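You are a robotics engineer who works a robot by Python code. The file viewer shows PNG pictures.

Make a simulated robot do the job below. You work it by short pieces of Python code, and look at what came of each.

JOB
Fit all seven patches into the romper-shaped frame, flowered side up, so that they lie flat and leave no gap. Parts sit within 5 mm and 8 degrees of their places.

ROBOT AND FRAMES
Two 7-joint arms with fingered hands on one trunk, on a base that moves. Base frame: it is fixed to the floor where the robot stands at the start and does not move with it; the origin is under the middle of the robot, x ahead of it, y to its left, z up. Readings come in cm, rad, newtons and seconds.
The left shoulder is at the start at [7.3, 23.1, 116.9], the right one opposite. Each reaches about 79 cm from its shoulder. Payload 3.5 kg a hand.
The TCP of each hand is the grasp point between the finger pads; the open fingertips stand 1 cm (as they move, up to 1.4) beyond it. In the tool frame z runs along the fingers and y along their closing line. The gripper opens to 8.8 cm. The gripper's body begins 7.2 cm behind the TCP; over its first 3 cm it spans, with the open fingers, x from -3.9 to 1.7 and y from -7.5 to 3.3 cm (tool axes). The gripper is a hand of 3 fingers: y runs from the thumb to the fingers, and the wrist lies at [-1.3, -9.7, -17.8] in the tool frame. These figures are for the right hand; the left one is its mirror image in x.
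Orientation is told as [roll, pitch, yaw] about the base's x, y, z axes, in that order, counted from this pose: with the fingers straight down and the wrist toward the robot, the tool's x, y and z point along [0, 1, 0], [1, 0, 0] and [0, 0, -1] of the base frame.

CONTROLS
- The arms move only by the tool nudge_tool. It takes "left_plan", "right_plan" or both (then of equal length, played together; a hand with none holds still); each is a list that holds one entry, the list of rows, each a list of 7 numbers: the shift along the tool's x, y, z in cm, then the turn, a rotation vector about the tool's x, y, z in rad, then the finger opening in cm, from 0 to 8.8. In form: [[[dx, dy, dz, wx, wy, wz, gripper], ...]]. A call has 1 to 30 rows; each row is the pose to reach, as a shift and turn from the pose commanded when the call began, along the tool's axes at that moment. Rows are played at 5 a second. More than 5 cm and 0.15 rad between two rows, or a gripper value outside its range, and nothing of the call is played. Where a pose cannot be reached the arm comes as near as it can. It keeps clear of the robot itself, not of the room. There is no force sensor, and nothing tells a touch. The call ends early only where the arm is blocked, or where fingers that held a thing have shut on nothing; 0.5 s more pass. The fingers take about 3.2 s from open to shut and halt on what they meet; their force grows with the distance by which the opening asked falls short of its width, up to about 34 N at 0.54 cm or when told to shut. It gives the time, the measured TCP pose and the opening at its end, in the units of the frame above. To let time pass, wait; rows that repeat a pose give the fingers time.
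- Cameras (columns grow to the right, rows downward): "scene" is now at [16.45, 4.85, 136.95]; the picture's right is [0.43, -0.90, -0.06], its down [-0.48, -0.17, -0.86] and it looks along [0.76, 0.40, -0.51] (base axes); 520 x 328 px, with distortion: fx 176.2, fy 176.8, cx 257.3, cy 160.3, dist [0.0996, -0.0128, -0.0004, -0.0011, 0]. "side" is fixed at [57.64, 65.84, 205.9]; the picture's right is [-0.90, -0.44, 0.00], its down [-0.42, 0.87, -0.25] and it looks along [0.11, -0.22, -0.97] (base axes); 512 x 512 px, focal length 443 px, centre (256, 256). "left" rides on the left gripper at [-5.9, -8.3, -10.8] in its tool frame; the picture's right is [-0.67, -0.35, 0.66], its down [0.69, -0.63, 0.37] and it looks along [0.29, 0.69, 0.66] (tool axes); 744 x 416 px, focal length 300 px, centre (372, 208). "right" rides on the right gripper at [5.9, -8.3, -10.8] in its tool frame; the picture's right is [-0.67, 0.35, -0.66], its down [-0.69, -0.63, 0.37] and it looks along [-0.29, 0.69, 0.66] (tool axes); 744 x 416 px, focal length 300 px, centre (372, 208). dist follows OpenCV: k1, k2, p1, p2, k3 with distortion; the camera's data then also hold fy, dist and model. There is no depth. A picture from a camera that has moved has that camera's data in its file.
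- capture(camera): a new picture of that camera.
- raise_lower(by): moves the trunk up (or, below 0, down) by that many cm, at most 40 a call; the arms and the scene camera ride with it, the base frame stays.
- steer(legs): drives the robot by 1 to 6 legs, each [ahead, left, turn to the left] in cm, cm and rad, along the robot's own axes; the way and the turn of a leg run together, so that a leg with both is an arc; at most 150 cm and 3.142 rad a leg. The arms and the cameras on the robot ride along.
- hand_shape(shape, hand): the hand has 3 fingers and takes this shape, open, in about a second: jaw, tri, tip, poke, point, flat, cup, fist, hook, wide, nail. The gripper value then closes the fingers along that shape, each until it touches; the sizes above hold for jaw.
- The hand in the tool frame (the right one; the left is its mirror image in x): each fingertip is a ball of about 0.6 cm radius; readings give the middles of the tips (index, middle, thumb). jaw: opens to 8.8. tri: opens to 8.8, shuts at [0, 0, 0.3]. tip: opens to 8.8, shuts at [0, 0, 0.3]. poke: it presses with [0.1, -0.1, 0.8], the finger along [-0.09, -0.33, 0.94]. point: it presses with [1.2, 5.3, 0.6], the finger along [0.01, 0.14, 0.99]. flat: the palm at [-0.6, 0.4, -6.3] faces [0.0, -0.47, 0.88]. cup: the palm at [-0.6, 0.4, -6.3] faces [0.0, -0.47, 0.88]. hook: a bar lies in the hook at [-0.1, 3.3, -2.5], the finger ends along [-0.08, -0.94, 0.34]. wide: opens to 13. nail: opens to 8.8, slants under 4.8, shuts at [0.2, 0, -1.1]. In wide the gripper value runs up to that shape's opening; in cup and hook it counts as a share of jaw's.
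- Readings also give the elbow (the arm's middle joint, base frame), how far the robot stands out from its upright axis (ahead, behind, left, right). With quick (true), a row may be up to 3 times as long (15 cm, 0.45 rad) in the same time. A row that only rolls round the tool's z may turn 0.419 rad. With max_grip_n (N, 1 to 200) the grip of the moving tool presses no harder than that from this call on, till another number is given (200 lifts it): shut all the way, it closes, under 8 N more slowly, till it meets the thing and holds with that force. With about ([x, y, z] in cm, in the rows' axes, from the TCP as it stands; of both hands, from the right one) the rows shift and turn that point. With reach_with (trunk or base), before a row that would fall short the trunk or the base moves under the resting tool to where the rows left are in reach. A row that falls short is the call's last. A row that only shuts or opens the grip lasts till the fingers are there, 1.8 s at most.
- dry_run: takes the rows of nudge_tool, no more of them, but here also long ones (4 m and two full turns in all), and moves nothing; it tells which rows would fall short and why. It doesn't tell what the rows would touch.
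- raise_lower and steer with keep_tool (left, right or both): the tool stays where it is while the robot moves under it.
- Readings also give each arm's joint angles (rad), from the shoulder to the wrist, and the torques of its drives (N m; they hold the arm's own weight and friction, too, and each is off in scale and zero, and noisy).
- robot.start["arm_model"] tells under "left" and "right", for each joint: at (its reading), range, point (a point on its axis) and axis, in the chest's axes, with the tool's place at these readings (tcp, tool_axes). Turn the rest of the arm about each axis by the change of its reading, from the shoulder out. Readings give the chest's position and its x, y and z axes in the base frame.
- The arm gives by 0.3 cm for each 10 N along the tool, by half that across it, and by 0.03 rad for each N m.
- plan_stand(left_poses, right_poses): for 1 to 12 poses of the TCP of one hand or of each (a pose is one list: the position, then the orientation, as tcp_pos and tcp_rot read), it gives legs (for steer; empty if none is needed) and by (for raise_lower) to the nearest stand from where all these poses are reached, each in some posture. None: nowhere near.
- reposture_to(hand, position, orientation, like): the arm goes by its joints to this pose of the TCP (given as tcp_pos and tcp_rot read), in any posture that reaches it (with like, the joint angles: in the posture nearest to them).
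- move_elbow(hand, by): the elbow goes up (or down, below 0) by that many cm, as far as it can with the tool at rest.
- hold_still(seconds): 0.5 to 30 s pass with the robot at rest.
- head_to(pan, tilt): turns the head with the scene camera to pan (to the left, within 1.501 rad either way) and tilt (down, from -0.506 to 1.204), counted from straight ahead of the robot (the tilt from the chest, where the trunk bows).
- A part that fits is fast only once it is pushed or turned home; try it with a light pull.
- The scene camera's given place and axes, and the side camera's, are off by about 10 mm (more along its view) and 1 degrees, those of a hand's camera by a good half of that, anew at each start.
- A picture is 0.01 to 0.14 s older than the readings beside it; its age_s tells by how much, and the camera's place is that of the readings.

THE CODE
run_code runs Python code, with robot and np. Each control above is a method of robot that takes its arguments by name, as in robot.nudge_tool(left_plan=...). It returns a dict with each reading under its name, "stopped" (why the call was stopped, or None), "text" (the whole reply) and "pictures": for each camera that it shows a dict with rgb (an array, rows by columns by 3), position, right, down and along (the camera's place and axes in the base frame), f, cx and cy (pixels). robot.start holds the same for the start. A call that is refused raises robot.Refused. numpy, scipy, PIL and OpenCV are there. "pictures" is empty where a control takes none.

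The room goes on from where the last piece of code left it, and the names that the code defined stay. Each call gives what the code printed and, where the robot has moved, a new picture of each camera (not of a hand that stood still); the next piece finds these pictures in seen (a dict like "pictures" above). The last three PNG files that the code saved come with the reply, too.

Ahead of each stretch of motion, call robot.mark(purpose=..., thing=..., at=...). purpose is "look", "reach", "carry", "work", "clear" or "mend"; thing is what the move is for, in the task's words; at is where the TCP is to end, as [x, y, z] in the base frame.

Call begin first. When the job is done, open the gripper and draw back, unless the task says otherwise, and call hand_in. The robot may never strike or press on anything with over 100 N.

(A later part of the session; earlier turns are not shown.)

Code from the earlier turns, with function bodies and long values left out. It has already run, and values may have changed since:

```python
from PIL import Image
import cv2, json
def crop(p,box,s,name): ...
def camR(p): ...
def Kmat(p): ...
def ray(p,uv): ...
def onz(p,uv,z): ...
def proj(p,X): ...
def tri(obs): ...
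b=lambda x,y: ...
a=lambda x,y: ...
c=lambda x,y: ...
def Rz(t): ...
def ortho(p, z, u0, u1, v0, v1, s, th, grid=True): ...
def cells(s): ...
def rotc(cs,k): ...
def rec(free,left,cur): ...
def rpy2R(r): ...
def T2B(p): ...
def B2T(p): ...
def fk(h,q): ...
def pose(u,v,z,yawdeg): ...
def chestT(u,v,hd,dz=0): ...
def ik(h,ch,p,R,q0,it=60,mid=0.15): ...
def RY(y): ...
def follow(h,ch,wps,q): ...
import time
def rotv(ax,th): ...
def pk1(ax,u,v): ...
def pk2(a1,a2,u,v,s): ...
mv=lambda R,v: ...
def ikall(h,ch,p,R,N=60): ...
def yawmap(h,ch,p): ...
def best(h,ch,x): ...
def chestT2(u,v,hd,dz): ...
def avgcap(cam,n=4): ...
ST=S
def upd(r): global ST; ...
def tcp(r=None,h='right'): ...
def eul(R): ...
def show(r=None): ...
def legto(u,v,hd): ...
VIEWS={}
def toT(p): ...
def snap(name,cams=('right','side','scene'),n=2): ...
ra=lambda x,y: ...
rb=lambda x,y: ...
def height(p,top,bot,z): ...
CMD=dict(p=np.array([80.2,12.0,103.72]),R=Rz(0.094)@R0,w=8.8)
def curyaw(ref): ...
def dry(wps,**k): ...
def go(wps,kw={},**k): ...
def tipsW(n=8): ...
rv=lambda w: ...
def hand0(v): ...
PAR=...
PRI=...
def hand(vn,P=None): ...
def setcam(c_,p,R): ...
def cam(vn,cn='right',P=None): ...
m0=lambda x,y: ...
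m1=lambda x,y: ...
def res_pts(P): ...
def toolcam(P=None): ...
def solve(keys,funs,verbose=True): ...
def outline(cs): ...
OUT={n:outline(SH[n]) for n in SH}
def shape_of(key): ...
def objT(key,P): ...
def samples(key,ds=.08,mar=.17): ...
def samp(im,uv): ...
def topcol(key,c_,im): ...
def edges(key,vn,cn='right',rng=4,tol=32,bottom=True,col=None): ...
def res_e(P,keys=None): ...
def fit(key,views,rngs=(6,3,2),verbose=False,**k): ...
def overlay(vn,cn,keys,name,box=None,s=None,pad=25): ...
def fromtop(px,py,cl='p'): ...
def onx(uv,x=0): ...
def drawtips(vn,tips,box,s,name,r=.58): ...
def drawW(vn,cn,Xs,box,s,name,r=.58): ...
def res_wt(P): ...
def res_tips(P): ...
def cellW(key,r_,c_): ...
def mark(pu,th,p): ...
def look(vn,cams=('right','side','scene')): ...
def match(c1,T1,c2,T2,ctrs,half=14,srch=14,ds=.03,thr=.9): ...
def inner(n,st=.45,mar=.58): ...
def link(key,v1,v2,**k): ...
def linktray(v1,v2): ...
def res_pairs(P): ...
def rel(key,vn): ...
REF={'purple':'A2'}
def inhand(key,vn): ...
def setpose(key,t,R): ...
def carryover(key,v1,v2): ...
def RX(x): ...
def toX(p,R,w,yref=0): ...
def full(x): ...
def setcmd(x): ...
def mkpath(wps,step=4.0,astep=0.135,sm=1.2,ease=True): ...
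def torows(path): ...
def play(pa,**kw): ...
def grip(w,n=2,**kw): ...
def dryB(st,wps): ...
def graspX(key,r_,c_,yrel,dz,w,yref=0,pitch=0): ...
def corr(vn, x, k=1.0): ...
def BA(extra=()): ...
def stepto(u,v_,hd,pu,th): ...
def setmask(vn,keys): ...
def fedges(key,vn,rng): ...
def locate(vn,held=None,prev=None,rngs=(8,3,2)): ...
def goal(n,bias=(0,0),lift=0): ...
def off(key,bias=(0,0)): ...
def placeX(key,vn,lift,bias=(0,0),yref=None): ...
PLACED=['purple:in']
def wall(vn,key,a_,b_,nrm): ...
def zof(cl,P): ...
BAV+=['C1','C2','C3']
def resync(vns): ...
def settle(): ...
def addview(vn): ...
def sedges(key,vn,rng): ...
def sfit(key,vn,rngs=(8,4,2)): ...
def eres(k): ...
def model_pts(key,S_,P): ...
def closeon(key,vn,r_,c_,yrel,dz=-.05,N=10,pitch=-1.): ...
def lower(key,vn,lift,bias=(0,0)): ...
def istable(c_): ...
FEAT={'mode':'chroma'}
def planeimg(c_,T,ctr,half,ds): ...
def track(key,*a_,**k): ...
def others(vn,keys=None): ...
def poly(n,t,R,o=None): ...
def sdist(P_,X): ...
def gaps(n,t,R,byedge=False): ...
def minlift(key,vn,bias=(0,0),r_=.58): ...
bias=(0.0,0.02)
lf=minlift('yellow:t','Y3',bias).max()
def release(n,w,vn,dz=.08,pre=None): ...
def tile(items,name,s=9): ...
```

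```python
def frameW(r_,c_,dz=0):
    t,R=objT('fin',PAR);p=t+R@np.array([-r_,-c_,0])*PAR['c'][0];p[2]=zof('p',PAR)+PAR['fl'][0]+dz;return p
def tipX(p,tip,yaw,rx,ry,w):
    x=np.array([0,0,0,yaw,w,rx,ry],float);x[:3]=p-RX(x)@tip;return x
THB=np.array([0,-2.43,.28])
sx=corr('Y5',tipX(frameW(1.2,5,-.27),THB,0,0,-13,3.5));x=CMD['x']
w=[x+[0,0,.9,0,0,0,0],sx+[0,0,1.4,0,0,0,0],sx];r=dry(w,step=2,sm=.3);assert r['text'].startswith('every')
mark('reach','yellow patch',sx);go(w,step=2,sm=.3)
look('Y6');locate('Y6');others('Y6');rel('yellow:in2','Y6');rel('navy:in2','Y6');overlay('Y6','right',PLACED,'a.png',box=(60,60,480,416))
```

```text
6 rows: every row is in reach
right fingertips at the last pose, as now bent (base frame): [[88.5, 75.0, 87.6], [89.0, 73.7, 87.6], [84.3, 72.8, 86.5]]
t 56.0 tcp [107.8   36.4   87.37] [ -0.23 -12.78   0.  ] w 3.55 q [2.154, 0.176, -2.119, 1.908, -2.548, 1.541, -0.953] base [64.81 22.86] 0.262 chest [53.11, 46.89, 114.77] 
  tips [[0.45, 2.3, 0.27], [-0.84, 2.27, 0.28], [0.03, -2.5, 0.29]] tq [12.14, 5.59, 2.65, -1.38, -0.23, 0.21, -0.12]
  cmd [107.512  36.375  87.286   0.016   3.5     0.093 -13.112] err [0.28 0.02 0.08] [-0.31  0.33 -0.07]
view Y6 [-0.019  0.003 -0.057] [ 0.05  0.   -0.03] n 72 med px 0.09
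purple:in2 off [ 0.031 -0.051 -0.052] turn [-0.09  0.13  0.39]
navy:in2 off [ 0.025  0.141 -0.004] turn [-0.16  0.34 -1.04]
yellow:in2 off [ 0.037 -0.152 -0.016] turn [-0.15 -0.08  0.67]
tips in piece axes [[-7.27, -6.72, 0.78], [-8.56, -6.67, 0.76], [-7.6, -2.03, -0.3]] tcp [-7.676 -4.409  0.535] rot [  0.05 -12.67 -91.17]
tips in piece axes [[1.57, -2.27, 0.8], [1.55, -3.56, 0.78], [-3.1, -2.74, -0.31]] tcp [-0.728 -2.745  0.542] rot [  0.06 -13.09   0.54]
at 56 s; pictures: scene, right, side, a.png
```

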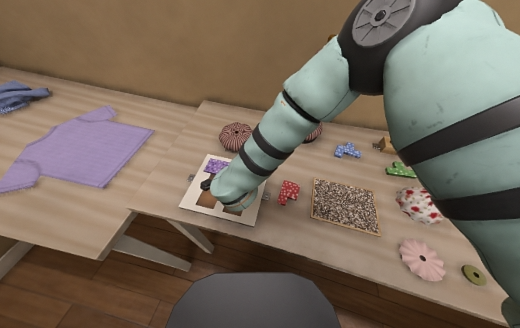

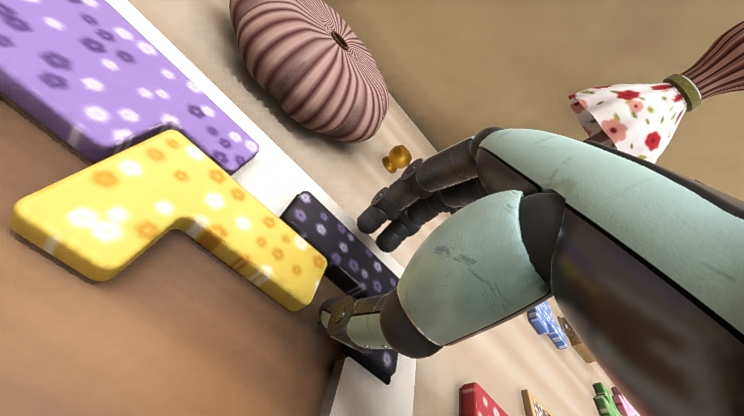

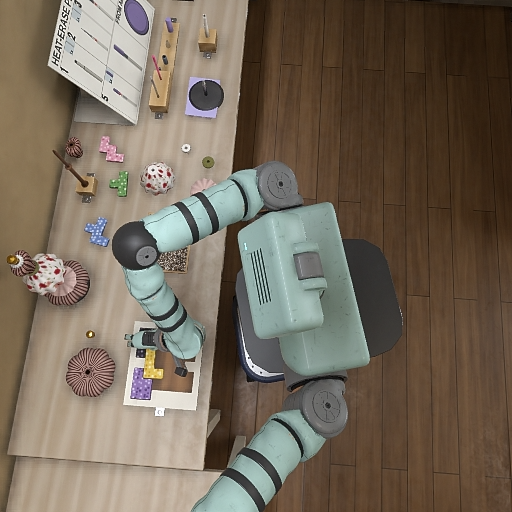

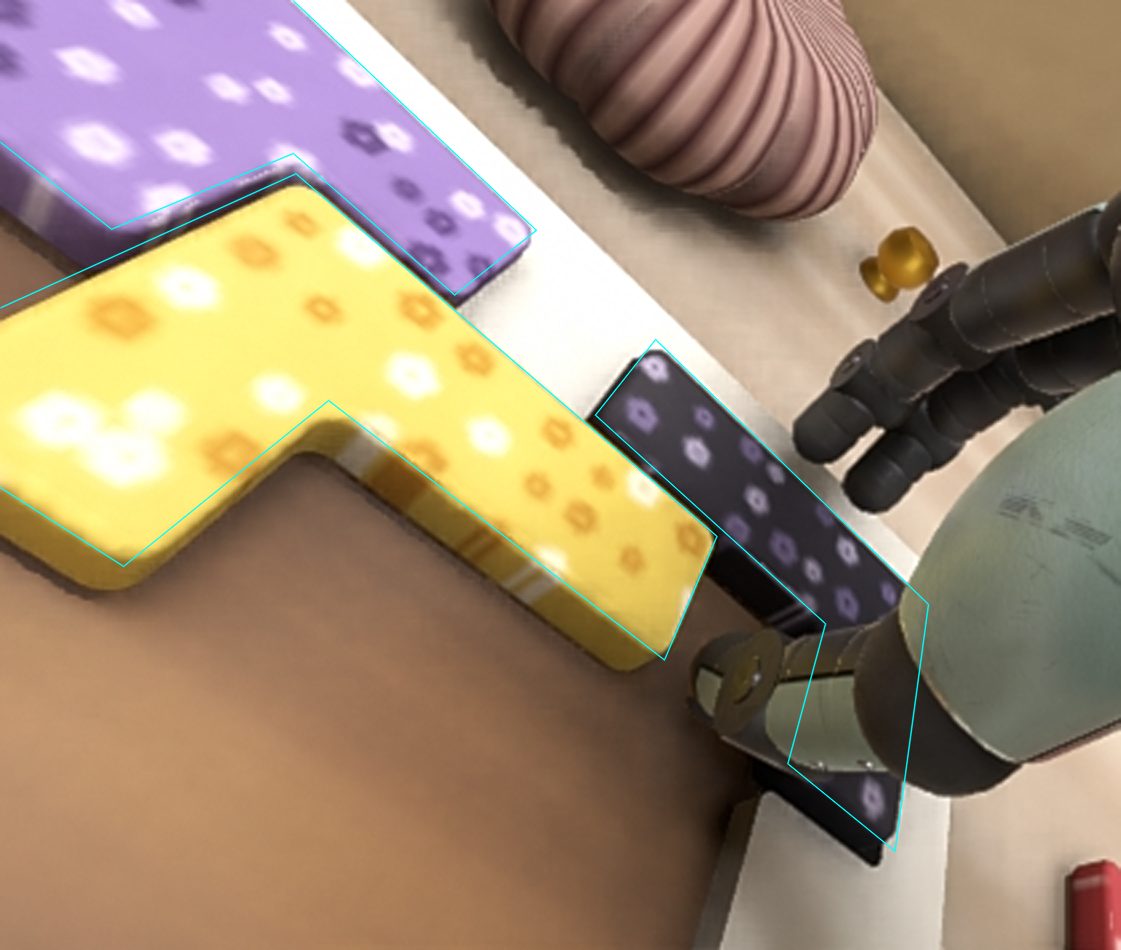

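```python
xs=CMD['x'].copy();d=lambda *a_:np.r_[a_,np.zeros(7-len(a_))]
mark('work','yellow patch',xs+d(0,.82));play([xs+d(0,s) for s in(.3,.58,.74,.82)])
look('Y7',('right',));locate('Y7');others('Y7');rel('yellow:in2','Y7');rel('navy:in2','Y7')
```

```text
t 56.8 tcp [107.71  37.2   87.47] [ -0.23 -12.78  -0.11] w 3.55 q [2.154, 0.164, -2.11, 1.883, -2.534, 1.539, -0.969] base [64.81 22.86] 0.262 chest [53.08, 46.88, 114.77] 
  tips [[0.45, 2.3, 0.27], [-0.84, 2.27, 0.28], [0.03, -2.5, 0.29]] tq [12.22, 5.42, 2.62, -1.1, -0.38, 0.14, -0.09]
  cmd [107.512  37.195  87.286   0.016   3.5     0.093 -13.112] err [0.19 0.   0.18] [-0.31  0.34 -0.19]
view Y7 [-0.077 -0.031 -0.09 ] [ 0.06 -0.02 -0.05] n 73 med px 0.1
purple:in2 off [ 0.    -0.037 -0.04 ] turn [-0.2  -0.05  0.28]
navy:in2 off [-0.033  0.162  0.03 ] turn [-0.1   0.2  -1.03]
yellow:in2 off [ 0.016  0.026 -0.009] turn [-0.16 -0.3   0.83]
tips in piece axes [[-6.76, -6.68, 0.81], [-8.05, -6.62, 0.79], [-7.07, -1.99, -0.25]] tcp [-7.158 -4.369  0.574] rot [  0.05 -12.54 -91.41]
tips in piece axes [[1.56, -1.59, 0.82], [1.55, -2.88, 0.8], [-3.11, -2.05, -0.28]] tcp [-0.735 -2.062  0.564] rot [ -0.01 -13.04   0.46]
at 57 s; pictures: scene, right, side
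```

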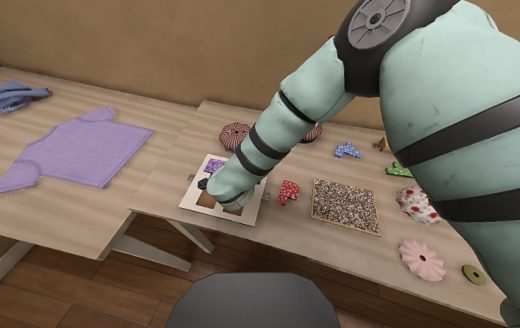

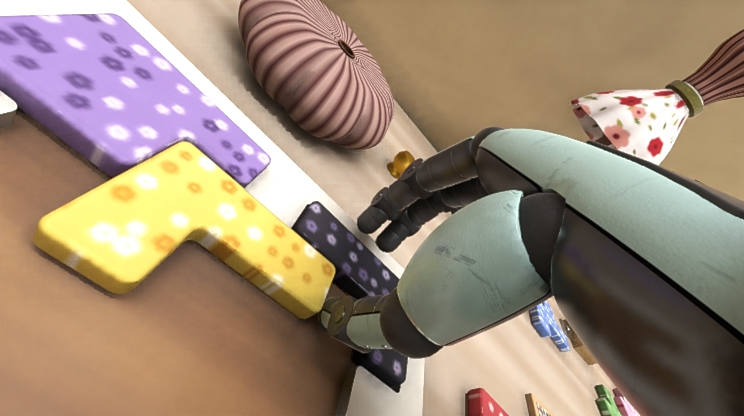

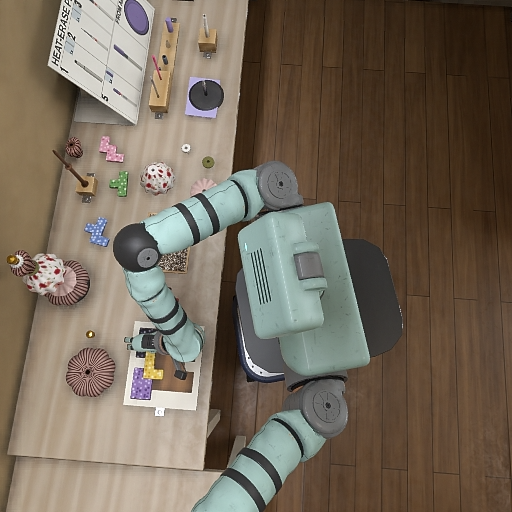

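```python
mark('work','navy patch',xs+d(.25,-.86));play([xs+d(a_,s,-.04) for a_,s in((.08,.45),(.2,-.05),(.25,-.5),(.25,-.75),(.25,-.86))])
look('Y8',('right',));locate('Y8');others('Y8');rel('navy:in2','Y8')
```

```text
t 58.3 tcp [108.04  35.6   87.44] [ -0.23 -12.78   0.  ] w 3.51 q [2.157, 0.197, -2.131, 1.939, -2.562, 1.538, -0.935] base [64.81 22.86] 0.262 chest [53.08, 46.88, 114.77] 
  tips [[0.45, 2.3, 0.27], [-0.84, 2.27, 0.28], [0.09, -2.39, 0.26]] tq [12.11, 5.46, 2.13, -1.07, -0.23, 0.29, -0.12]
  cmd [107.762  35.515  87.246   0.016   3.5     0.093 -13.112] err [0.28 0.09 0.19] [-0.31  0.33 -0.07]
view Y8 [-0.018 -0.03  -0.075] [ 0.07  0.   -0.06] n 78 med px 0.12
purple:in2 off [ 0.013 -0.031 -0.049] turn [-0.16  0.04  0.36]
navy:in2 off [-0.003 -0.057  0.074] turn [ 0.88  0.27 -0.13]
yellow:in2 off [-0.003  0.011 -0.002] turn [-0.14 -0.03  0.5 ]
tips in piece axes [[1.77, -2.96, 0.81], [1.73, -4.25, 0.82], [-2.8, -3.3, -0.23]] tcp [-0.535 -3.397  0.562] rot [ -1.02 -13.09  -0.18]
at 58 s; pictures: scene, right, side
```

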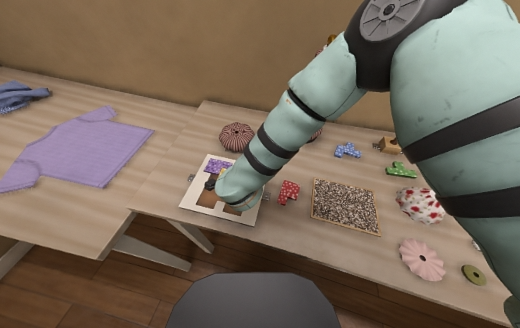

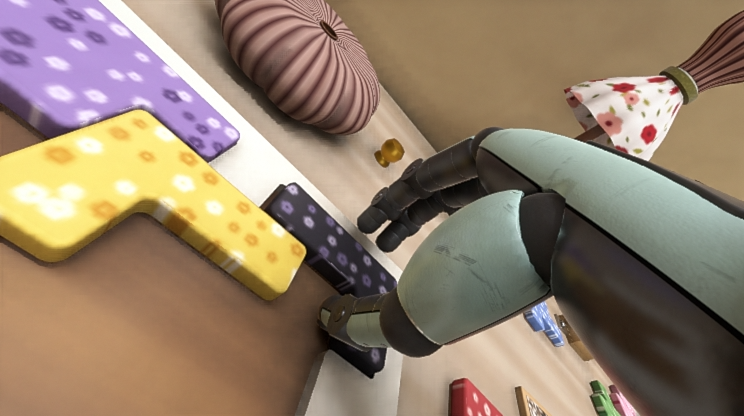

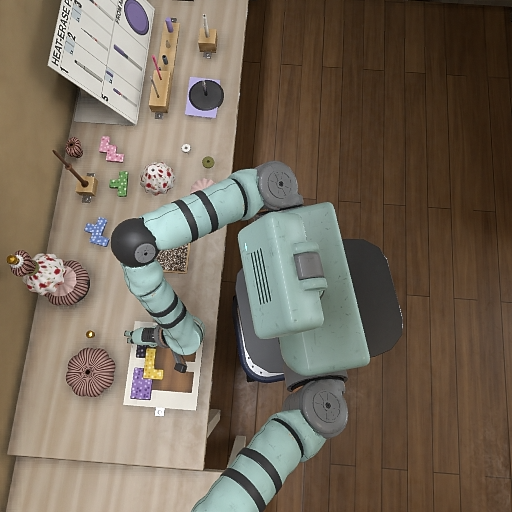

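```python
PAR['yellow:in']=PAR['yellow:in2'].copy();PAR['navy:in']=PAR['navy:in2'].copy();PAR['navy:in'][3:]=0
setcmd(CMD['x']+d(.15,0,.03))
hx=graspX('blue',.5,.92,0,3.,6.2,pitch=-1.);x=CMD['x'];print(hx)
w=[x+d(0,.5,.4),x+d(0,.4,2.6),(110,22,91,-4,5.2,0,-8),(119,8,91,-10,6.2,0,-2),hx+d(0,0,1.2),hx];r=dry(w,sm=.35);assert r['text'].startswith('every')
pa=mkpath(w[1:],sm=1.2);pa=np.r_[[x+d(0,.45,.25)],pa];pa[1:3,1]+=.2;print(pa[:5])
mark('reach','blue patch',graspX('blue',.5,.92,0,0,6.2));play(pa)
look('L0');overlay('L0','right',['blue'],'b.png',pad=40);b0=PAR['blue'].copy();sfit('blue','L0',(8,4,2,2));print(b0);overlay('L0','right',['blue'],'a.png',pad=40)
```

```text
[126.72    6.52   89.317 -11.482   6.2    -0.199  -0.98 ]
13 rows: every row is in reach
right fingertips at the last pose, as now bent (base frame): [[117.5, 54.0, 89.1], [117.7, 52.6, 89.1], [112.9, 52.6, 89.0]]
[[107.912  35.965  87.526   0.016   3.5     0.093 -13.112]
 [107.925  35.82   88.525  -0.008   3.5     0.092 -13.08 ]
 [108.2    34.194  90.003  -0.537   3.731   0.08  -12.408]
 [108.746  30.36   90.325  -1.587   4.179   0.056 -11.071]
 [109.291  26.724  90.618  -2.637   4.623   0.032  -9.735]]
t 62.2 tcp [126.77   6.54  89.37] [  0.    -0.92 -11.23] w 6.16 q [1.929, 1.211, -2.218, 1.868, -2.505, 1.004, -1.518] base [64.81 22.86] 0.262 chest [53.2, 46.6, 114.77] 
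  tips [[0.53, 3.57, 0.29], [-1.01, 3.65, 0.3], [0.02, -3.84, 0.29]] tq [13.02, 2.44, 3.6, -1.22, -0.28, -0.17, -0.16]
  cmd [126.72    6.52   89.317 -11.482   6.2    -0.199  -0.98 ] err [0.05 0.02 0.05] [0.02 0.08 0.26]
('blue', 'L0', 'right') [128.501   8.568  -0.201] {(0, 0): (13, 0.33), (1, 0): (5, -0.42), (1, 1): (33, -0.95), (2, 0): (6, 0.51), (2, 1): (13, -0.08), (3, 0): (13, -0.33), (4, 0): (2, 0.32), (4, 1): (7, 0.95), (7, 0): (13, -0.28), (8, 0): (12, 0.36), (9, 0): (10, -0.02), (9, 1): (12, 0.13)}
[128.469   8.604  -0.2  ]
at 62 s; pictures: scene, right, side, b.png, a.png
```

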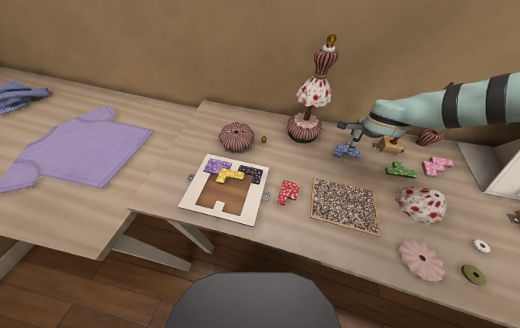

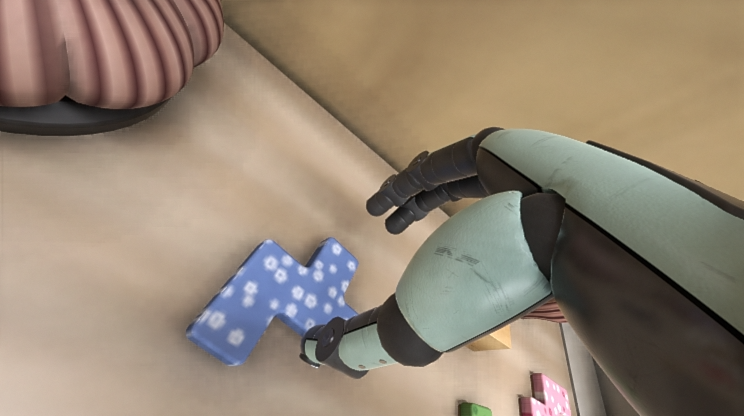

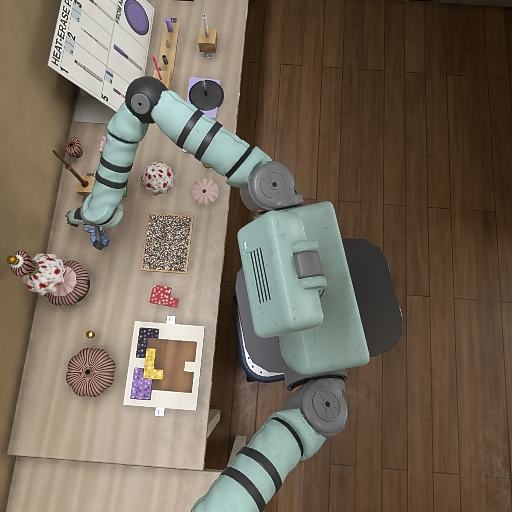

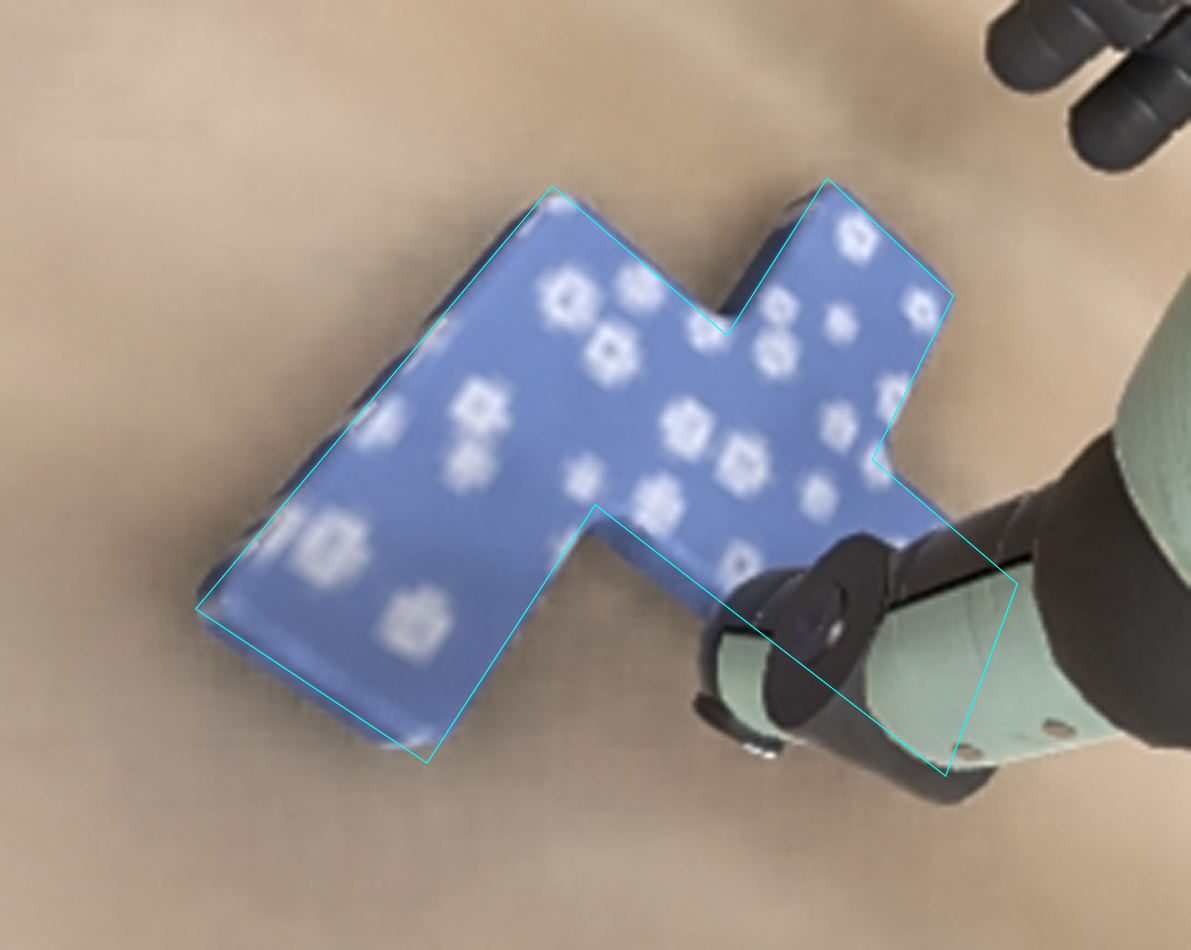

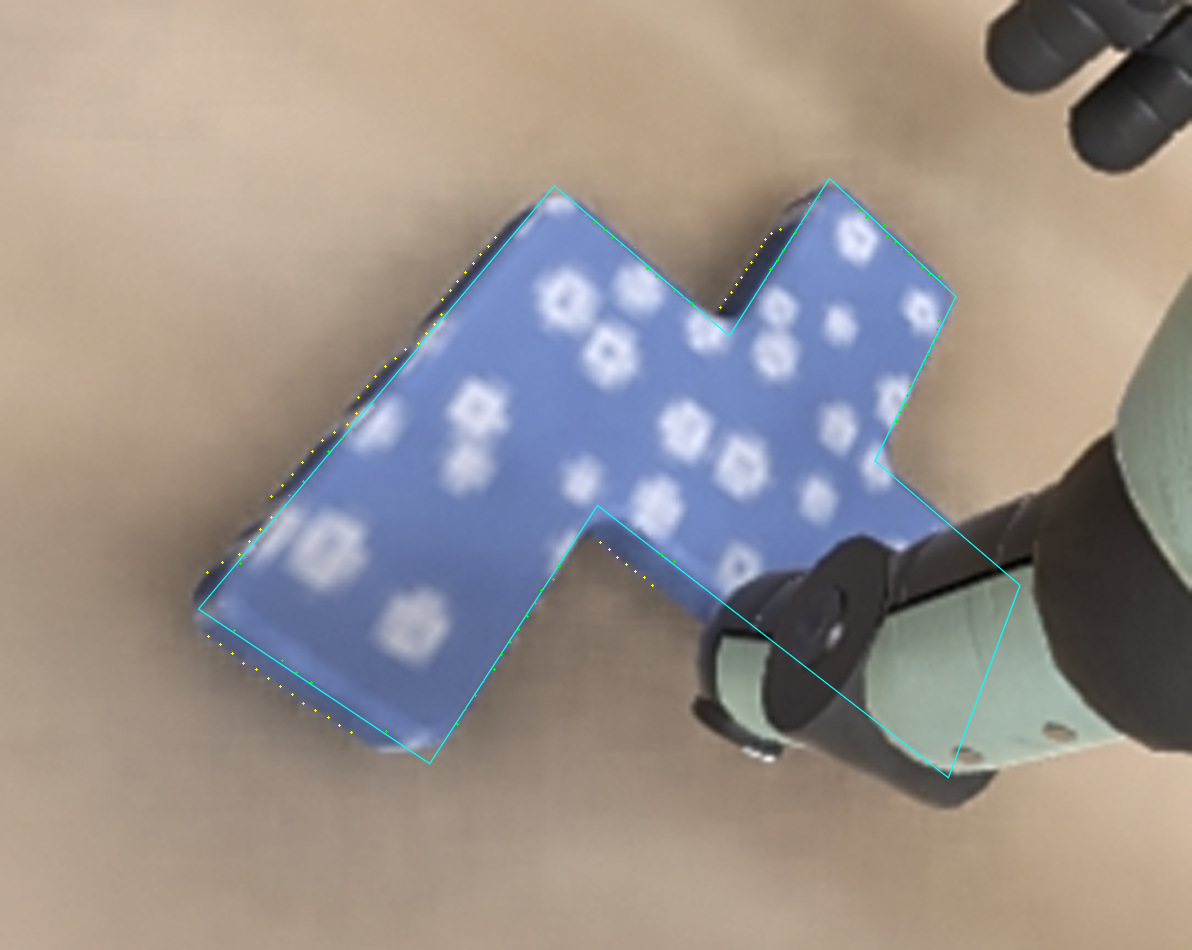

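```python
def model_pts(key,S_,P):
    t,R=objT(key,P)
    if key in('fin','fout'): off_={'fin':P['gf'][0],'fout':P['bw'][0]}[key];z=-S_[:,4]*{'fin':.6,'fout':1.}[key]
    else: off_=-P['g'][0];z=-(S_[:,4]*P['th'][0]+(1-S_[:,4])*P['bev'][0])
    return t+np.c_[S_[:,:2]*P['c'][0]+S_[:,2:4]*off_,z]@R.T
PAR['bev']=np.array([.1]);PRI['bev']=(.1,.1);PRI['g']=(.08,.05)
FEAT['mode']='chroma';link('blue','L0','N1',thr=.85);link('blue','L0','A2',thr=.85)
BAV+=['Y0','N4','Y3','Y5','Y6','L0'];t0=time.time();BA(['bev','ht']);print(time.time()-t0)
for k in[('purple','A2'),('navy','N1'),('yellow','Y0'),('blue','L0'),('red','B1')]:eres((*k,'right'))
print({k:PAR['v_'+k][:3].round(2).tolist() for k in BAV})
for vn in('Y7','Y8'):locate(vn);others(vn)
REF['blue']='L0';rel('blue','L0')
```

```text
link blue L0 N1 32 [-0.03   0.014] [0.015 0.014]
link blue L0 A2 20 [0.047 0.05 ] [0.031 0.033]
code17:61: RuntimeWarning: invalid value encountered in sqrt
  o=least_squares(f,np.concatenate([PAR[k] for k in keys]),x_scale='jac',max_nfev=40);PAR.update(un(o.x));sg=np.sqrt(np.diag(np.linalg.pinv(o.jac.T@o.jac)))
{'he': [-0.5721, 0.8183, 0.7331, -0.01, 0.0011, -0.0005], 'zt': [85.1414], 'hf': [1.0451], 'th': [1.052], 'c': [2.5988], 'g': [0.1003], 'gf': [0.0453], 'bw': [1.6144], 'frame': [108.4378, 49.398, 0.0066], 'v_L0': [-0.0248, 0.0449, -0.0035, 0.0009, 0.0002, -0.0001], 'bev': [0.1158], 'ht': [0.6722]}
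8.692869901657104
('purple', 'A2', 'right') [95.718  9.643  0.044] {(0, 0): (28, -0.2), (0, 1): (26, 0.33), (1, 0): (8, -0.05), (2, 0): (6, 0.2), (2, 1): (12, 0.13), (3, 0): (5, -0.18), (4, 0): (38, 0.56), (5, 0): (14, -0.23)}
('navy', 'N1', 'right') [118.346  27.807   0.123] {(0, 0): (12, -0.56), (0, 1): (31, 0.43), (2, 1): (4, 0.26), (4, 0): (49, 0.14), (5, 1): (13, 0.04)}
('yellow', 'Y0', 'right') [115.209 -22.65    0.245] {(0, 0): (13, -0.28), (1, 0): (1, -0.87), (1, 1): (3, 1.49), (3, 0): (38, 0.04), (4, 0): (20, -0.23), (4, 1): (32, -0.01), (5, 0): (12, -0.73), (5, 1): (12, 0.62)}
('blue', 'L0', 'right') [128.513   8.564  -0.203] {(0, 0): (13, 0.55), (1, 0): (5, -0.73), (1, 1): (33, -0.4), (2, 0): (6, -0.45), (2, 1): (13, 0.21), (3, 0): (13, -0.04), (4, 0): (2, 0.14), (4, 1): (7, 1.12), (7, 0): (13, -0.19), (8, 0): (12, 0.26), (9, 0): (10, -0.08), (9, 1): (12, 0.41)}
('red', 'B1', 'right') [107.019  24.53   -0.087] {(0, 0): (11, -0.45), (0, 1): (10, 0.35), (1, 0): (9, -0.06), (2, 0): (5, -0.34), (2, 1): (8, 0.44), (3, 0): (4, 0.49), (4, 0): (25, -0.11), (5, 0): (34, -0.11)}
{'A0': [0.05, -0.02, -0.05], 'A1': [-0.01, -0.01, 0.04], 'A2': [-0.0, -0.01, 0.02], 'A3': [-0.01, -0.01, -0.02], 'B1': [0.01, -0.06, 0.02], 'B2': [0.01, -0.04, -0.01], 'B5': [-0.03, 0.08, 0.04], 'C1': [-0.03, -0.02, -0.07], 'C2': [-0.02, -0.02, -0.02], 'C3': [-0.01, -0.01, -0.02], 'N1': [-0.1, 0.04, -0.09], 'Y0': [0.03, 0.03, -0.05], 'N4': [-0.08, -0.01, 0.02], 'Y3': [-0.07, 0.04, -0.05], 'Y5': [0.02, 0.07, -0.1], 'Y6': [-0.02, 0.01, -0.05], 'L0': [-0.02, 0.04, -0.0]}
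view Y7 [-0.073 -0.033 -0.09 ] [ 0.05 -0.02 -0.05] n 79 med px 0.08
purple:in2 off [ 0.039 -0.102 -0.035] turn [-0.14  0.09  0.34]
navy:in2 off [ 0.059  0.104 -0.011] turn [-0.3   0.72 -1.33]
yellow:in2 off [ 0.066 -0.025 -0.012] turn [-0.2  -0.24  0.7 ]
view Y8 [-0.016 -0.033 -0.077] [ 0.06 -0.   -0.07] n 84 med px 0.1
purple:in2 off [ 0.054 -0.1   -0.047] turn [-0.12  0.17  0.38]
navy:in2 off [ 0.072 -0.106  0.048] turn [ 0.61  1.18 -0.42]
yellow:in2 off [ 0.053 -0.041 -0.014] turn [-0.22 -0.07  0.28]
tips in piece axes [[2.35, -1.7, 2.86], [2.44, -3.24, 2.85], [-5.06, -2.26, 2.74]] tcp [-1.224 -2.258  3.091] rot [ 0.05 -0.89  0.37]
at 62 s; pictures: none, as the robot has not moved
```

```python
for k in PLACED:
    PAR[k]=PAR[k+'2'].copy();PAR[k][3:]=0
gx=corr('L0',graspX('blue',.5,.92,0,0.,6.2,pitch=-1.),.7);go([gx],step=1.3)
look('L1',('right',));PAR['blue:t']=np.r_[PAR['blue'],0,0,0];m=track('blue:t','L1');rel('blue:t','L1')
assert m is not None
def closeon(key,vn,r_,c_,yrel,dz=0.,N=10,pitch=-1.):
    x=corr(vn,graspX(key,r_,c_,yrel,dz,CMD['w'],yref=CMD['yaw'],pitch=pitch));e=x[:3]-CMD['p'];print('grasp error',-e);assert np.linalg.norm(e)<.5
    e[:2]*=np.linalg.norm(e[:2])>.22;e[2]*=abs(e[2])>.08;x0=CMD['x']+d(*(.8*e));x=x0.copy();x[4]=0
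    play(([x0] if e.any() else [])+[x,x,x],max_grip_n=N)
closeon('blue:t','L1',.5,.92,0)
look('L2',('right',));track('blue:t','L2');rel('blue:t','L2');overlay('L2','right',['blue:t'],'a.png',pad=50)
```

```text
t 63.7 tcp [126.78   6.49  86.55] [ -0.11  -0.8  -11.8 ] w 6.16 q [1.848, 1.173, -2.208, 1.836, -2.574, 0.995, -1.442] base [64.81 22.86] 0.262 chest [53.2, 46.61, 114.77] 
  tips [[0.53, 3.57, 0.29], [-1.01, 3.65, 0.3], [0.02, -3.84, 0.29]] tq [13.34, 2.52, 3.53, -0.9, -0.31, -0.02, -0.08]
  cmd [126.661   6.428  86.26  -11.781   6.2    -0.255  -1.049] err [0.11 0.06 0.29] [-0.02  0.29 -0.02]
blue:t [128.623   8.526] yaw -11.65 (np.float64(0.053), array([-0.05,  0.02])) n 73 med px 0.04
tips in piece axes [[2.27, -1.86, -0.16], [2.35, -3.4, -0.17], [-5.14, -2.36, -0.28]] tcp [-1.306 -2.384  0.072] rot [-0.   -0.87 -0.12]
grasp error [-0.005  0.008  0.072]
t 65.2 tcp [126.78   6.49  86.57] [ -0.11  -0.8  -11.8 ] w 4.47 q [1.848, 1.173, -2.208, 1.838, -2.574, 0.995, -1.443] base [64.81 22.86] 0.262 chest [53.2, 46.61, 114.77] 
  tips [[0.45, 2.56, 0.34], [-0.87, 2.67, 0.24], [0.05, -3.22, 0.28]] tq [12.94, 3.23, 3.4, -1.06, -0.23, -0.12, -0.11]
  cmd [126.661   6.428  86.26  -11.781   0.     -0.255  -1.049] err [0.11 0.06 0.31] [-0.02  0.29 -0.02]
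blue:t [128.37    8.584] yaw -11.38 (np.float64(0.064), array([-0.34,  0.29])) n 69 med px 0.04
tips in piece axes [[1.51, -1.95, -0.2], [1.61, -3.27, -0.11], [-4.28, -2.31, -0.26]] tcp [-1.062 -2.379  0.085] rot [ 0.34 -1.09 -0.4 ]
at 65 s; pictures: scene, right, side, a.png
```

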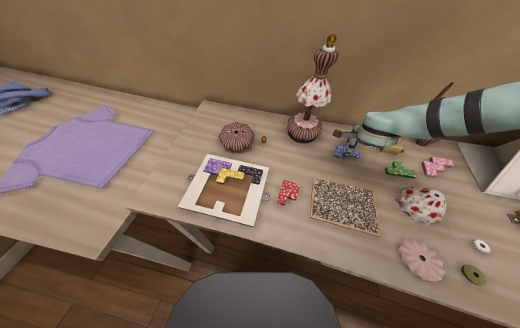

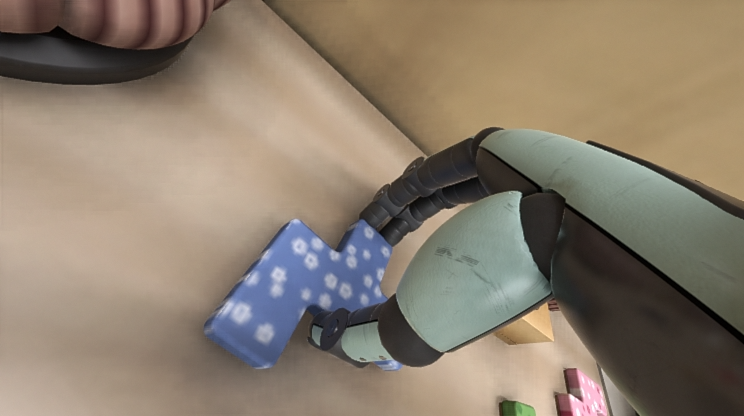

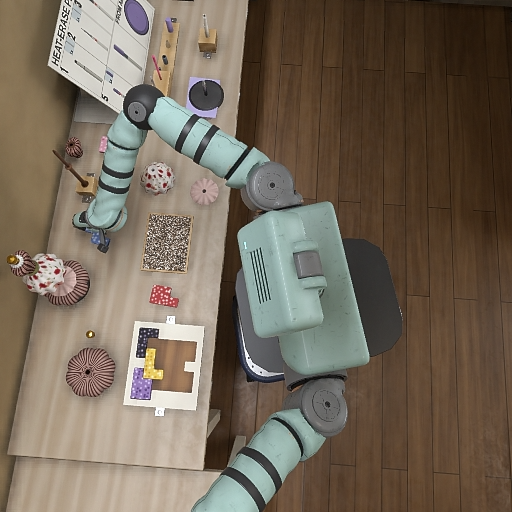

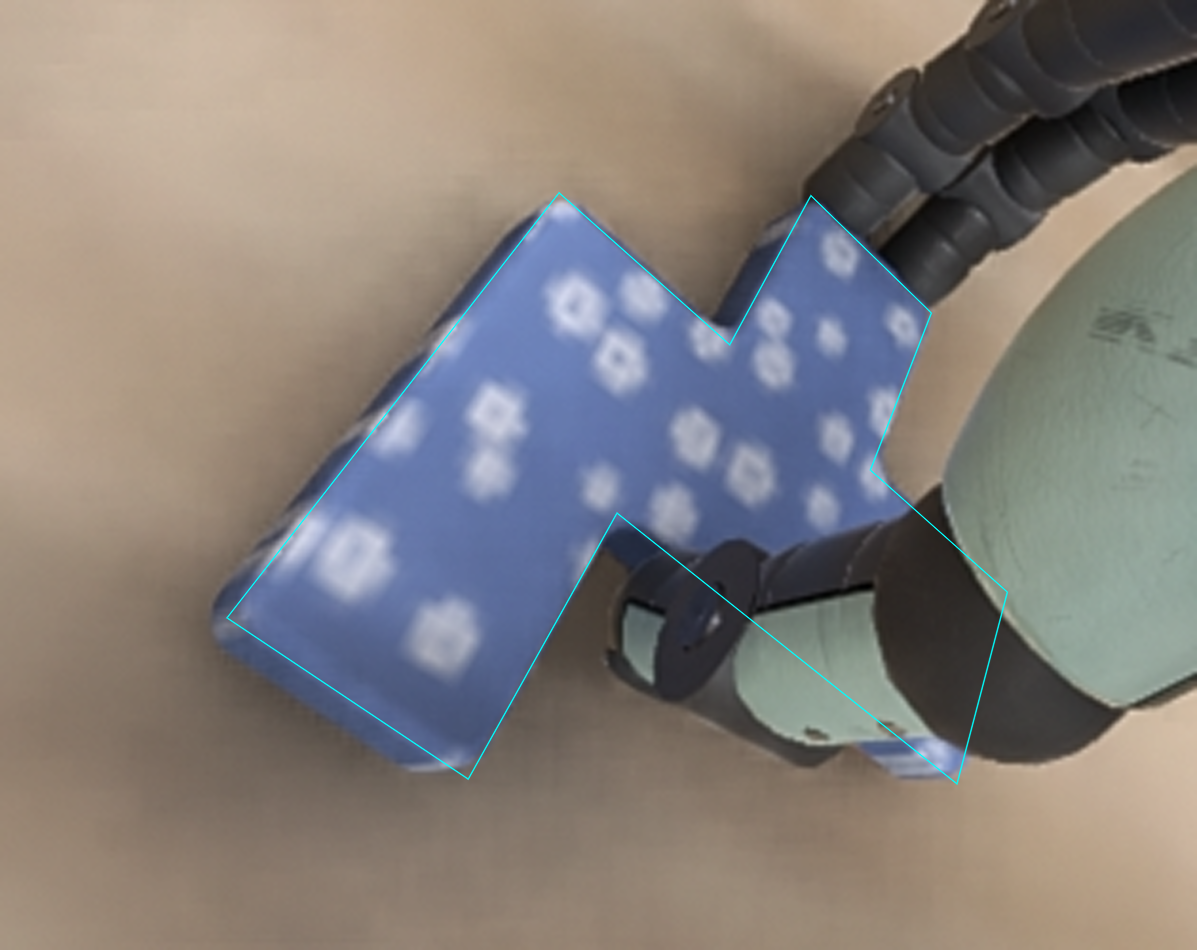

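```python
x=CMD['x']+d(0,0,-.2)
play([CMD['x'],x,x],max_grip_n=1)
look('L3',('right',));track('blue:t','L3');rel('blue:t','L3')
play([x,x,x],max_grip_n=10)
look('L4',('right',));track('blue:t','L4');rel('blue:t','L4')
```

```text
t 66.3 tcp [126.74   6.5   86.42] [ -0.11  -0.92 -11.8 ] w 4.66 q [1.843, 1.171, -2.206, 1.833, -2.578, 0.991, -1.44] base [64.81 22.86] 0.262 chest [53.1, 46.71, 114.83] 
  tips [[0.4, 2.64, 0.45], [-0.87, 2.67, 0.24], [0.0, -3.29, 0.19]] tq [11.39, 3.06, 2.81, -0.83, -0.03, -0.15, -0.18]
  cmd [126.661   6.428  86.06  -11.781   0.     -0.255  -1.049] err [0.08 0.07 0.36] [-0.04  0.18 -0.02]
blue:t [128.272   8.607] yaw -11.55 (np.float64(0.043), array([-0.12, -0.11])) n 69 med px 0.03
tips in piece axes [[1.66, -1.98, -0.4], [1.68, -3.25, -0.19], [-4.28, -2.36, -0.22]] tcp [-0.989 -2.372  0.014] rot [ 0.02 -0.81 -0.21]
t 67.0 tcp [126.72   6.5   86.42] [ -0.11  -0.8  -11.8 ] w 4.53 q [1.843, 1.171, -2.206, 1.833, -2.576, 0.991, -1.442] base [64.81 22.86] 0.262 chest [53.09, 46.7, 114.82] 
  tips [[0.52, 2.58, 0.37], [-0.87, 2.67, 0.24], [0.0, -3.17, 0.25]] tq [11.83, 3.02, 2.94, -1.22, -0.11, -0.16, -0.15]
  cmd [126.661   6.428  86.06  -11.781   0.     -0.255  -1.049] err [0.06 0.07 0.36] [-0.02  0.29 -0.02]
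blue:t [128.266   8.614] yaw -11.51 (np.float64(0.047), array([-0.07, -0.08])) n 68 med px 0.05
tips in piece axes [[1.58, -1.88, -0.33], [1.66, -3.27, -0.2], [-4.17, -2.37, -0.29]] tcp [-1.009 -2.384  0.005] rot [-0.02 -0.76 -0.26]
at 67 s; pictures: scene, side
```

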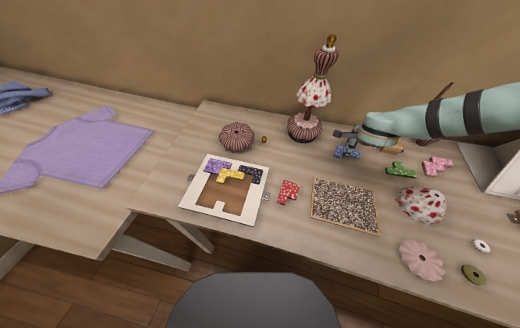

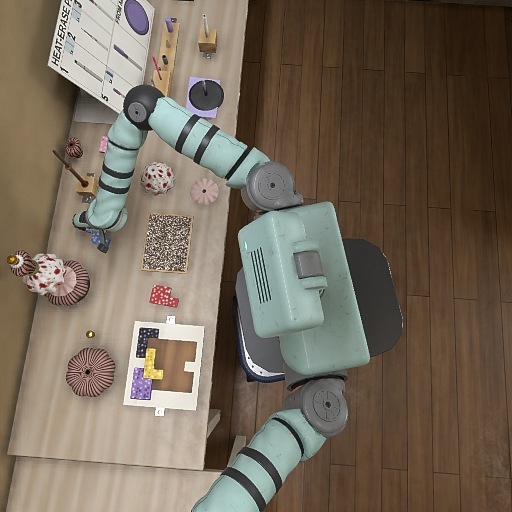

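```python
OBST={'dressbase':(129.8,21.5,6.5,85,93.5),'skirt':(129.8,21.5,5.8,98.5,107),'torso':(129.8,21.5,3,85,116.5),'rod':(130.3,-6.7,.6,85,109),'block':(130.3,-6.7,3.6,85,88.5),'cone':(110.3,-10.6,5.3,85,88.5),'conetop':(110.3,-10.6,3.2,85,92),'cushion':(120.3,44,6.3,85,90.2),'bust':(134.6,-17,2.5,85,91),'card':(120.5,-29.5,1.5,85,91),'card2':(123,-29.5,1.5,85,100),'card3':(126,-29.5,1.5,85,112),'card4':(130,-29.5,1.5,85,114),'knob':(122.6,34.4,1.1,85,87.6)}
HS=[((-1.3,-9.7,-17.8),5.5),((-1.3,-6.5,-13.5),4.5),((6,-8.6,-11.2),2.3),((-1,0,-8),3.5),((-.3,4.5,-4),2),((-.2,3,0),1.3),((0,-3.5,0),1)]
def clearance(pa):
    o={}
    for x in pa:
        x=full(x)
        for c_,r_ in HS:
            p=x[:3]+RX(x)@c_
            for n,(u,v_,R_,z0,z1) in OBST.items():o[n]=min(o.get(n,99),np.hypot(max(0,np.hypot(p[0]-u,p[1]-v_)-R_),max(0,z0-p[2],p[2]-z1))-r_)
    return {n:round(float(v_),1) for n,v_ in o.items() if v_<6}
x=CMD['x'];px=placeX('blue:t','L4',1.65,yref=-180)-d(.05,0,.1);print(px)
w=[x+d(-.3,0,2.6),(113,8,88.9,-50,0),(106,20,89.1,-115,0),px+d(0,-1,.7,3),px];r=dry(w,astep=.125,sm=.7);print(clearance(mkpath(w)))
assert r['text'].startswith('every')
mark('carry','blue patch',placeX('blue:t','L4',.8,yref=-180));go(w,astep=.125,sm=.7)
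look('L5');locate('L5','blue:t','L4');off('blue:t');rel('blue:t','L5');others('L5');overlay('L5','right',['blue:t','fin','fout']+PLACED,'a.png',box=(60,60,560,416))
```

```text
[ 101.67    38.744   88.357 -179.879    0.       0.018    0.76 ]
26 rows: every row is in reach
right fingertips at the last pose, as now bent (base frame): [[77.8, 72.2, 88.1], [77.2, 73.5, 88.2], [83.0, 74.8, 88.1]]
{'dressbase': 5.8, 'skirt': 4.9}
t 72.7 tcp [101.75  38.75  88.34] [   0.11   -0.8  -179.9 ] w 4.52 q [1.501, 0.318, -1.304, 1.262, -1.691, 1.868, 0.857] base [64.81 22.86] 0.262 chest [53.02, 46.78, 114.75] 
  tips [[0.52, 2.58, 0.37], [-0.87, 2.67, 0.24], [0.0, -3.17, 0.25]] tq [14.63, 3.87, 4.6, 0.76, 0.34, 0.34, -0.11]
  cmd [ 101.67    38.744   88.357 -179.879    0.       0.018    0.76 ] err [ 0.08  0.01 -0.02] [-0.13  0.04 -0.02]
view L5 [-0.149  0.036 -0.072] [-0.04 -0.04  0.05] n 167 med px 0.12
blue:t off [0.041 0.069 1.506] turn [0.27 0.27 0.02]
tips in piece axes [[1.56, -1.88, -0.29], [1.64, -3.27, -0.17], [-4.19, -2.37, -0.23]] tcp [-1.026 -2.388  0.051] rot [ 0.47 -0.54 -0.22]
too few 0
navy:in2 off [ 0.036 -0.096 -0.058] turn [ 1.58  3.97 -0.01]
yellow:in2 off [ 0.058 -0.077  0.01 ] turn [0.07 0.03 0.39]
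at 73 s; pictures: scene, right, side, a.png
```

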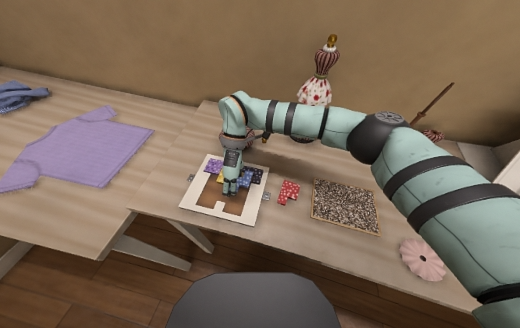

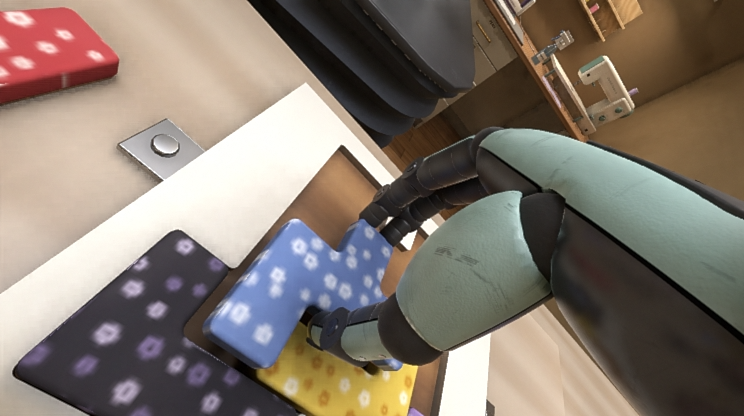

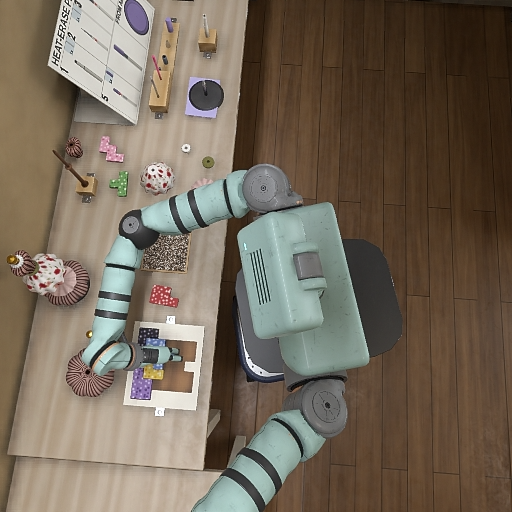

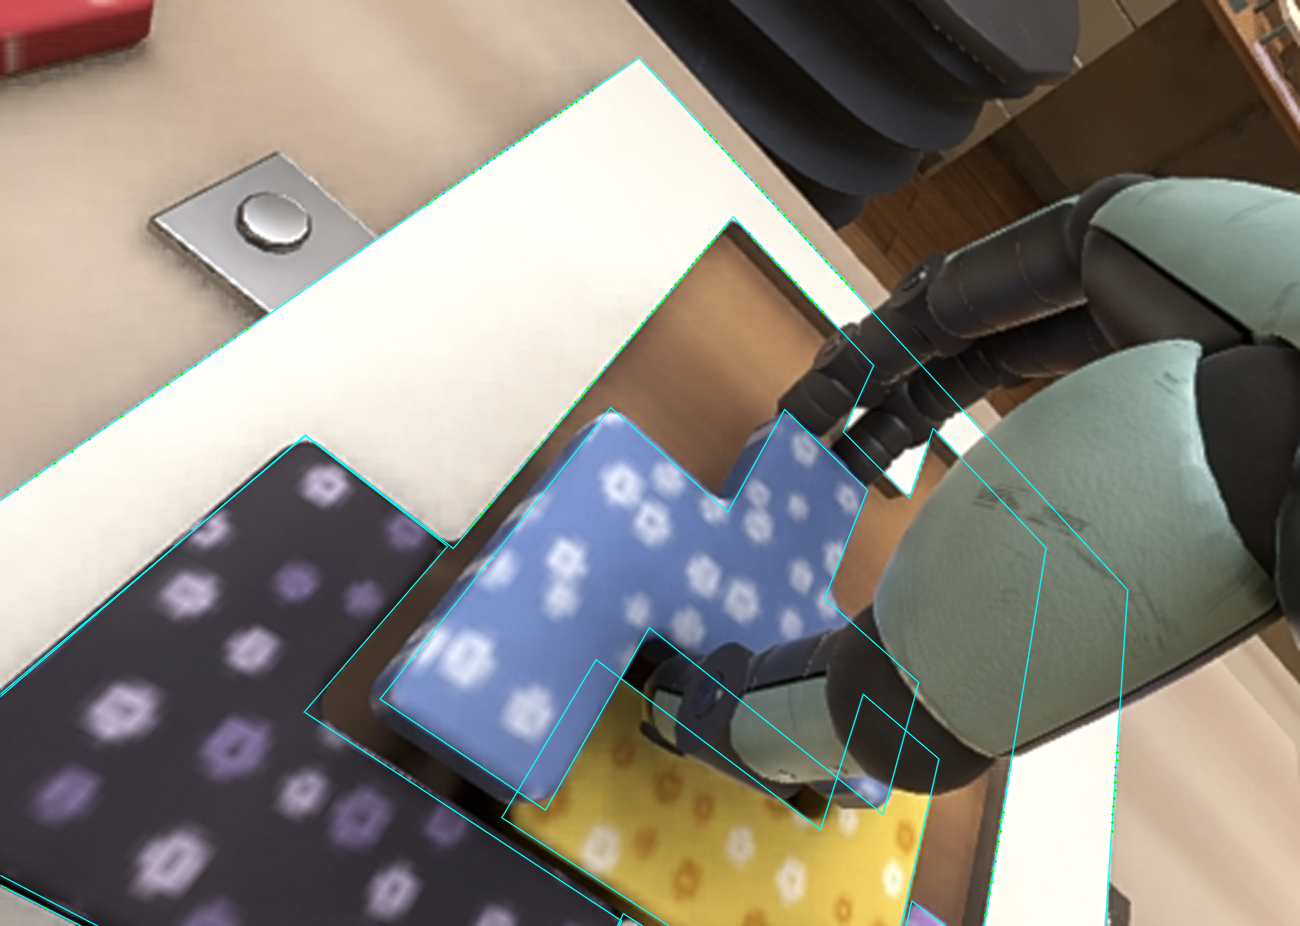

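```python
bias=(.03,-.03);print(gaps('blue',*goal('blue',bias)),minlift('blue:t','L5',bias))
lower('blue:t','L5',.88,bias)
look('L6');locate('L6','blue:t','L5');off('blue:t');rel('blue:t','L6');print(gaps('blue',*objT('blue:t',PAR)));others('L6',['yellow:in']);overlay('L6','right',['blue:t']+PLACED,'a.png',box=(150,150,460,416))
```

```text
{'far': {'navy': 0.25, 'yellow': 0.22}, 'near': {}, 'left': {'yellow': 0.18}, 'right': {'navy': 0.26, 'rim': 0.12}} [-0.344 -0.464  0.809]
shift [-0.01 -0.1  -0.64 -0.02  0.   -0.27 -0.27]
t 74.4 tcp [101.79  38.56  87.92] [   0.46   -0.4  -179.85] w 4.55 q [1.492, 0.319, -1.311, 1.267, -1.696, 1.857, 0.86] base [64.81 22.86] 0.262 chest [53.03, 46.75, 114.75] 
  tips [[0.39, 2.53, 0.3], [-0.87, 2.67, 0.24], [0.0, -3.17, 0.25]] tq [15.37, 2.91, 4.18, 0.65, 0.42, 0.33, -0.14]
  cmd [ 101.657   38.648   87.722 -179.897    0.      -0.254    0.485] err [ 0.13 -0.09  0.2 ] [-0.21 -0.09  0.05]
view L6 [-0.151  0.002 -0.107] [ 0.01 -0.02 -0.  ] n 153 med px 0.1
blue:t off [ 0.022 -0.144  0.957] turn [-0.76  0.21 -0.68]
tips in piece axes [[1.51, -1.94, -0.26], [1.66, -3.2, -0.19], [-4.19, -2.38, -0.23]] tcp [-1.021 -2.348  0.035] rot [-0.36 -0.21  0.5 ]
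{'far': {'navy': 0.28, 'yellow': 0.18}, 'near': {'rim': 0.36}, 'left': {'yellow': 0.28}, 'right': {'navy': 0.13, 'rim': -0.0}}
yellow:in2 off [-0.047  0.16  -0.253] turn [ 1.44 -0.22  0.18]
at 74 s; pictures: scene, right, side, a.png
```

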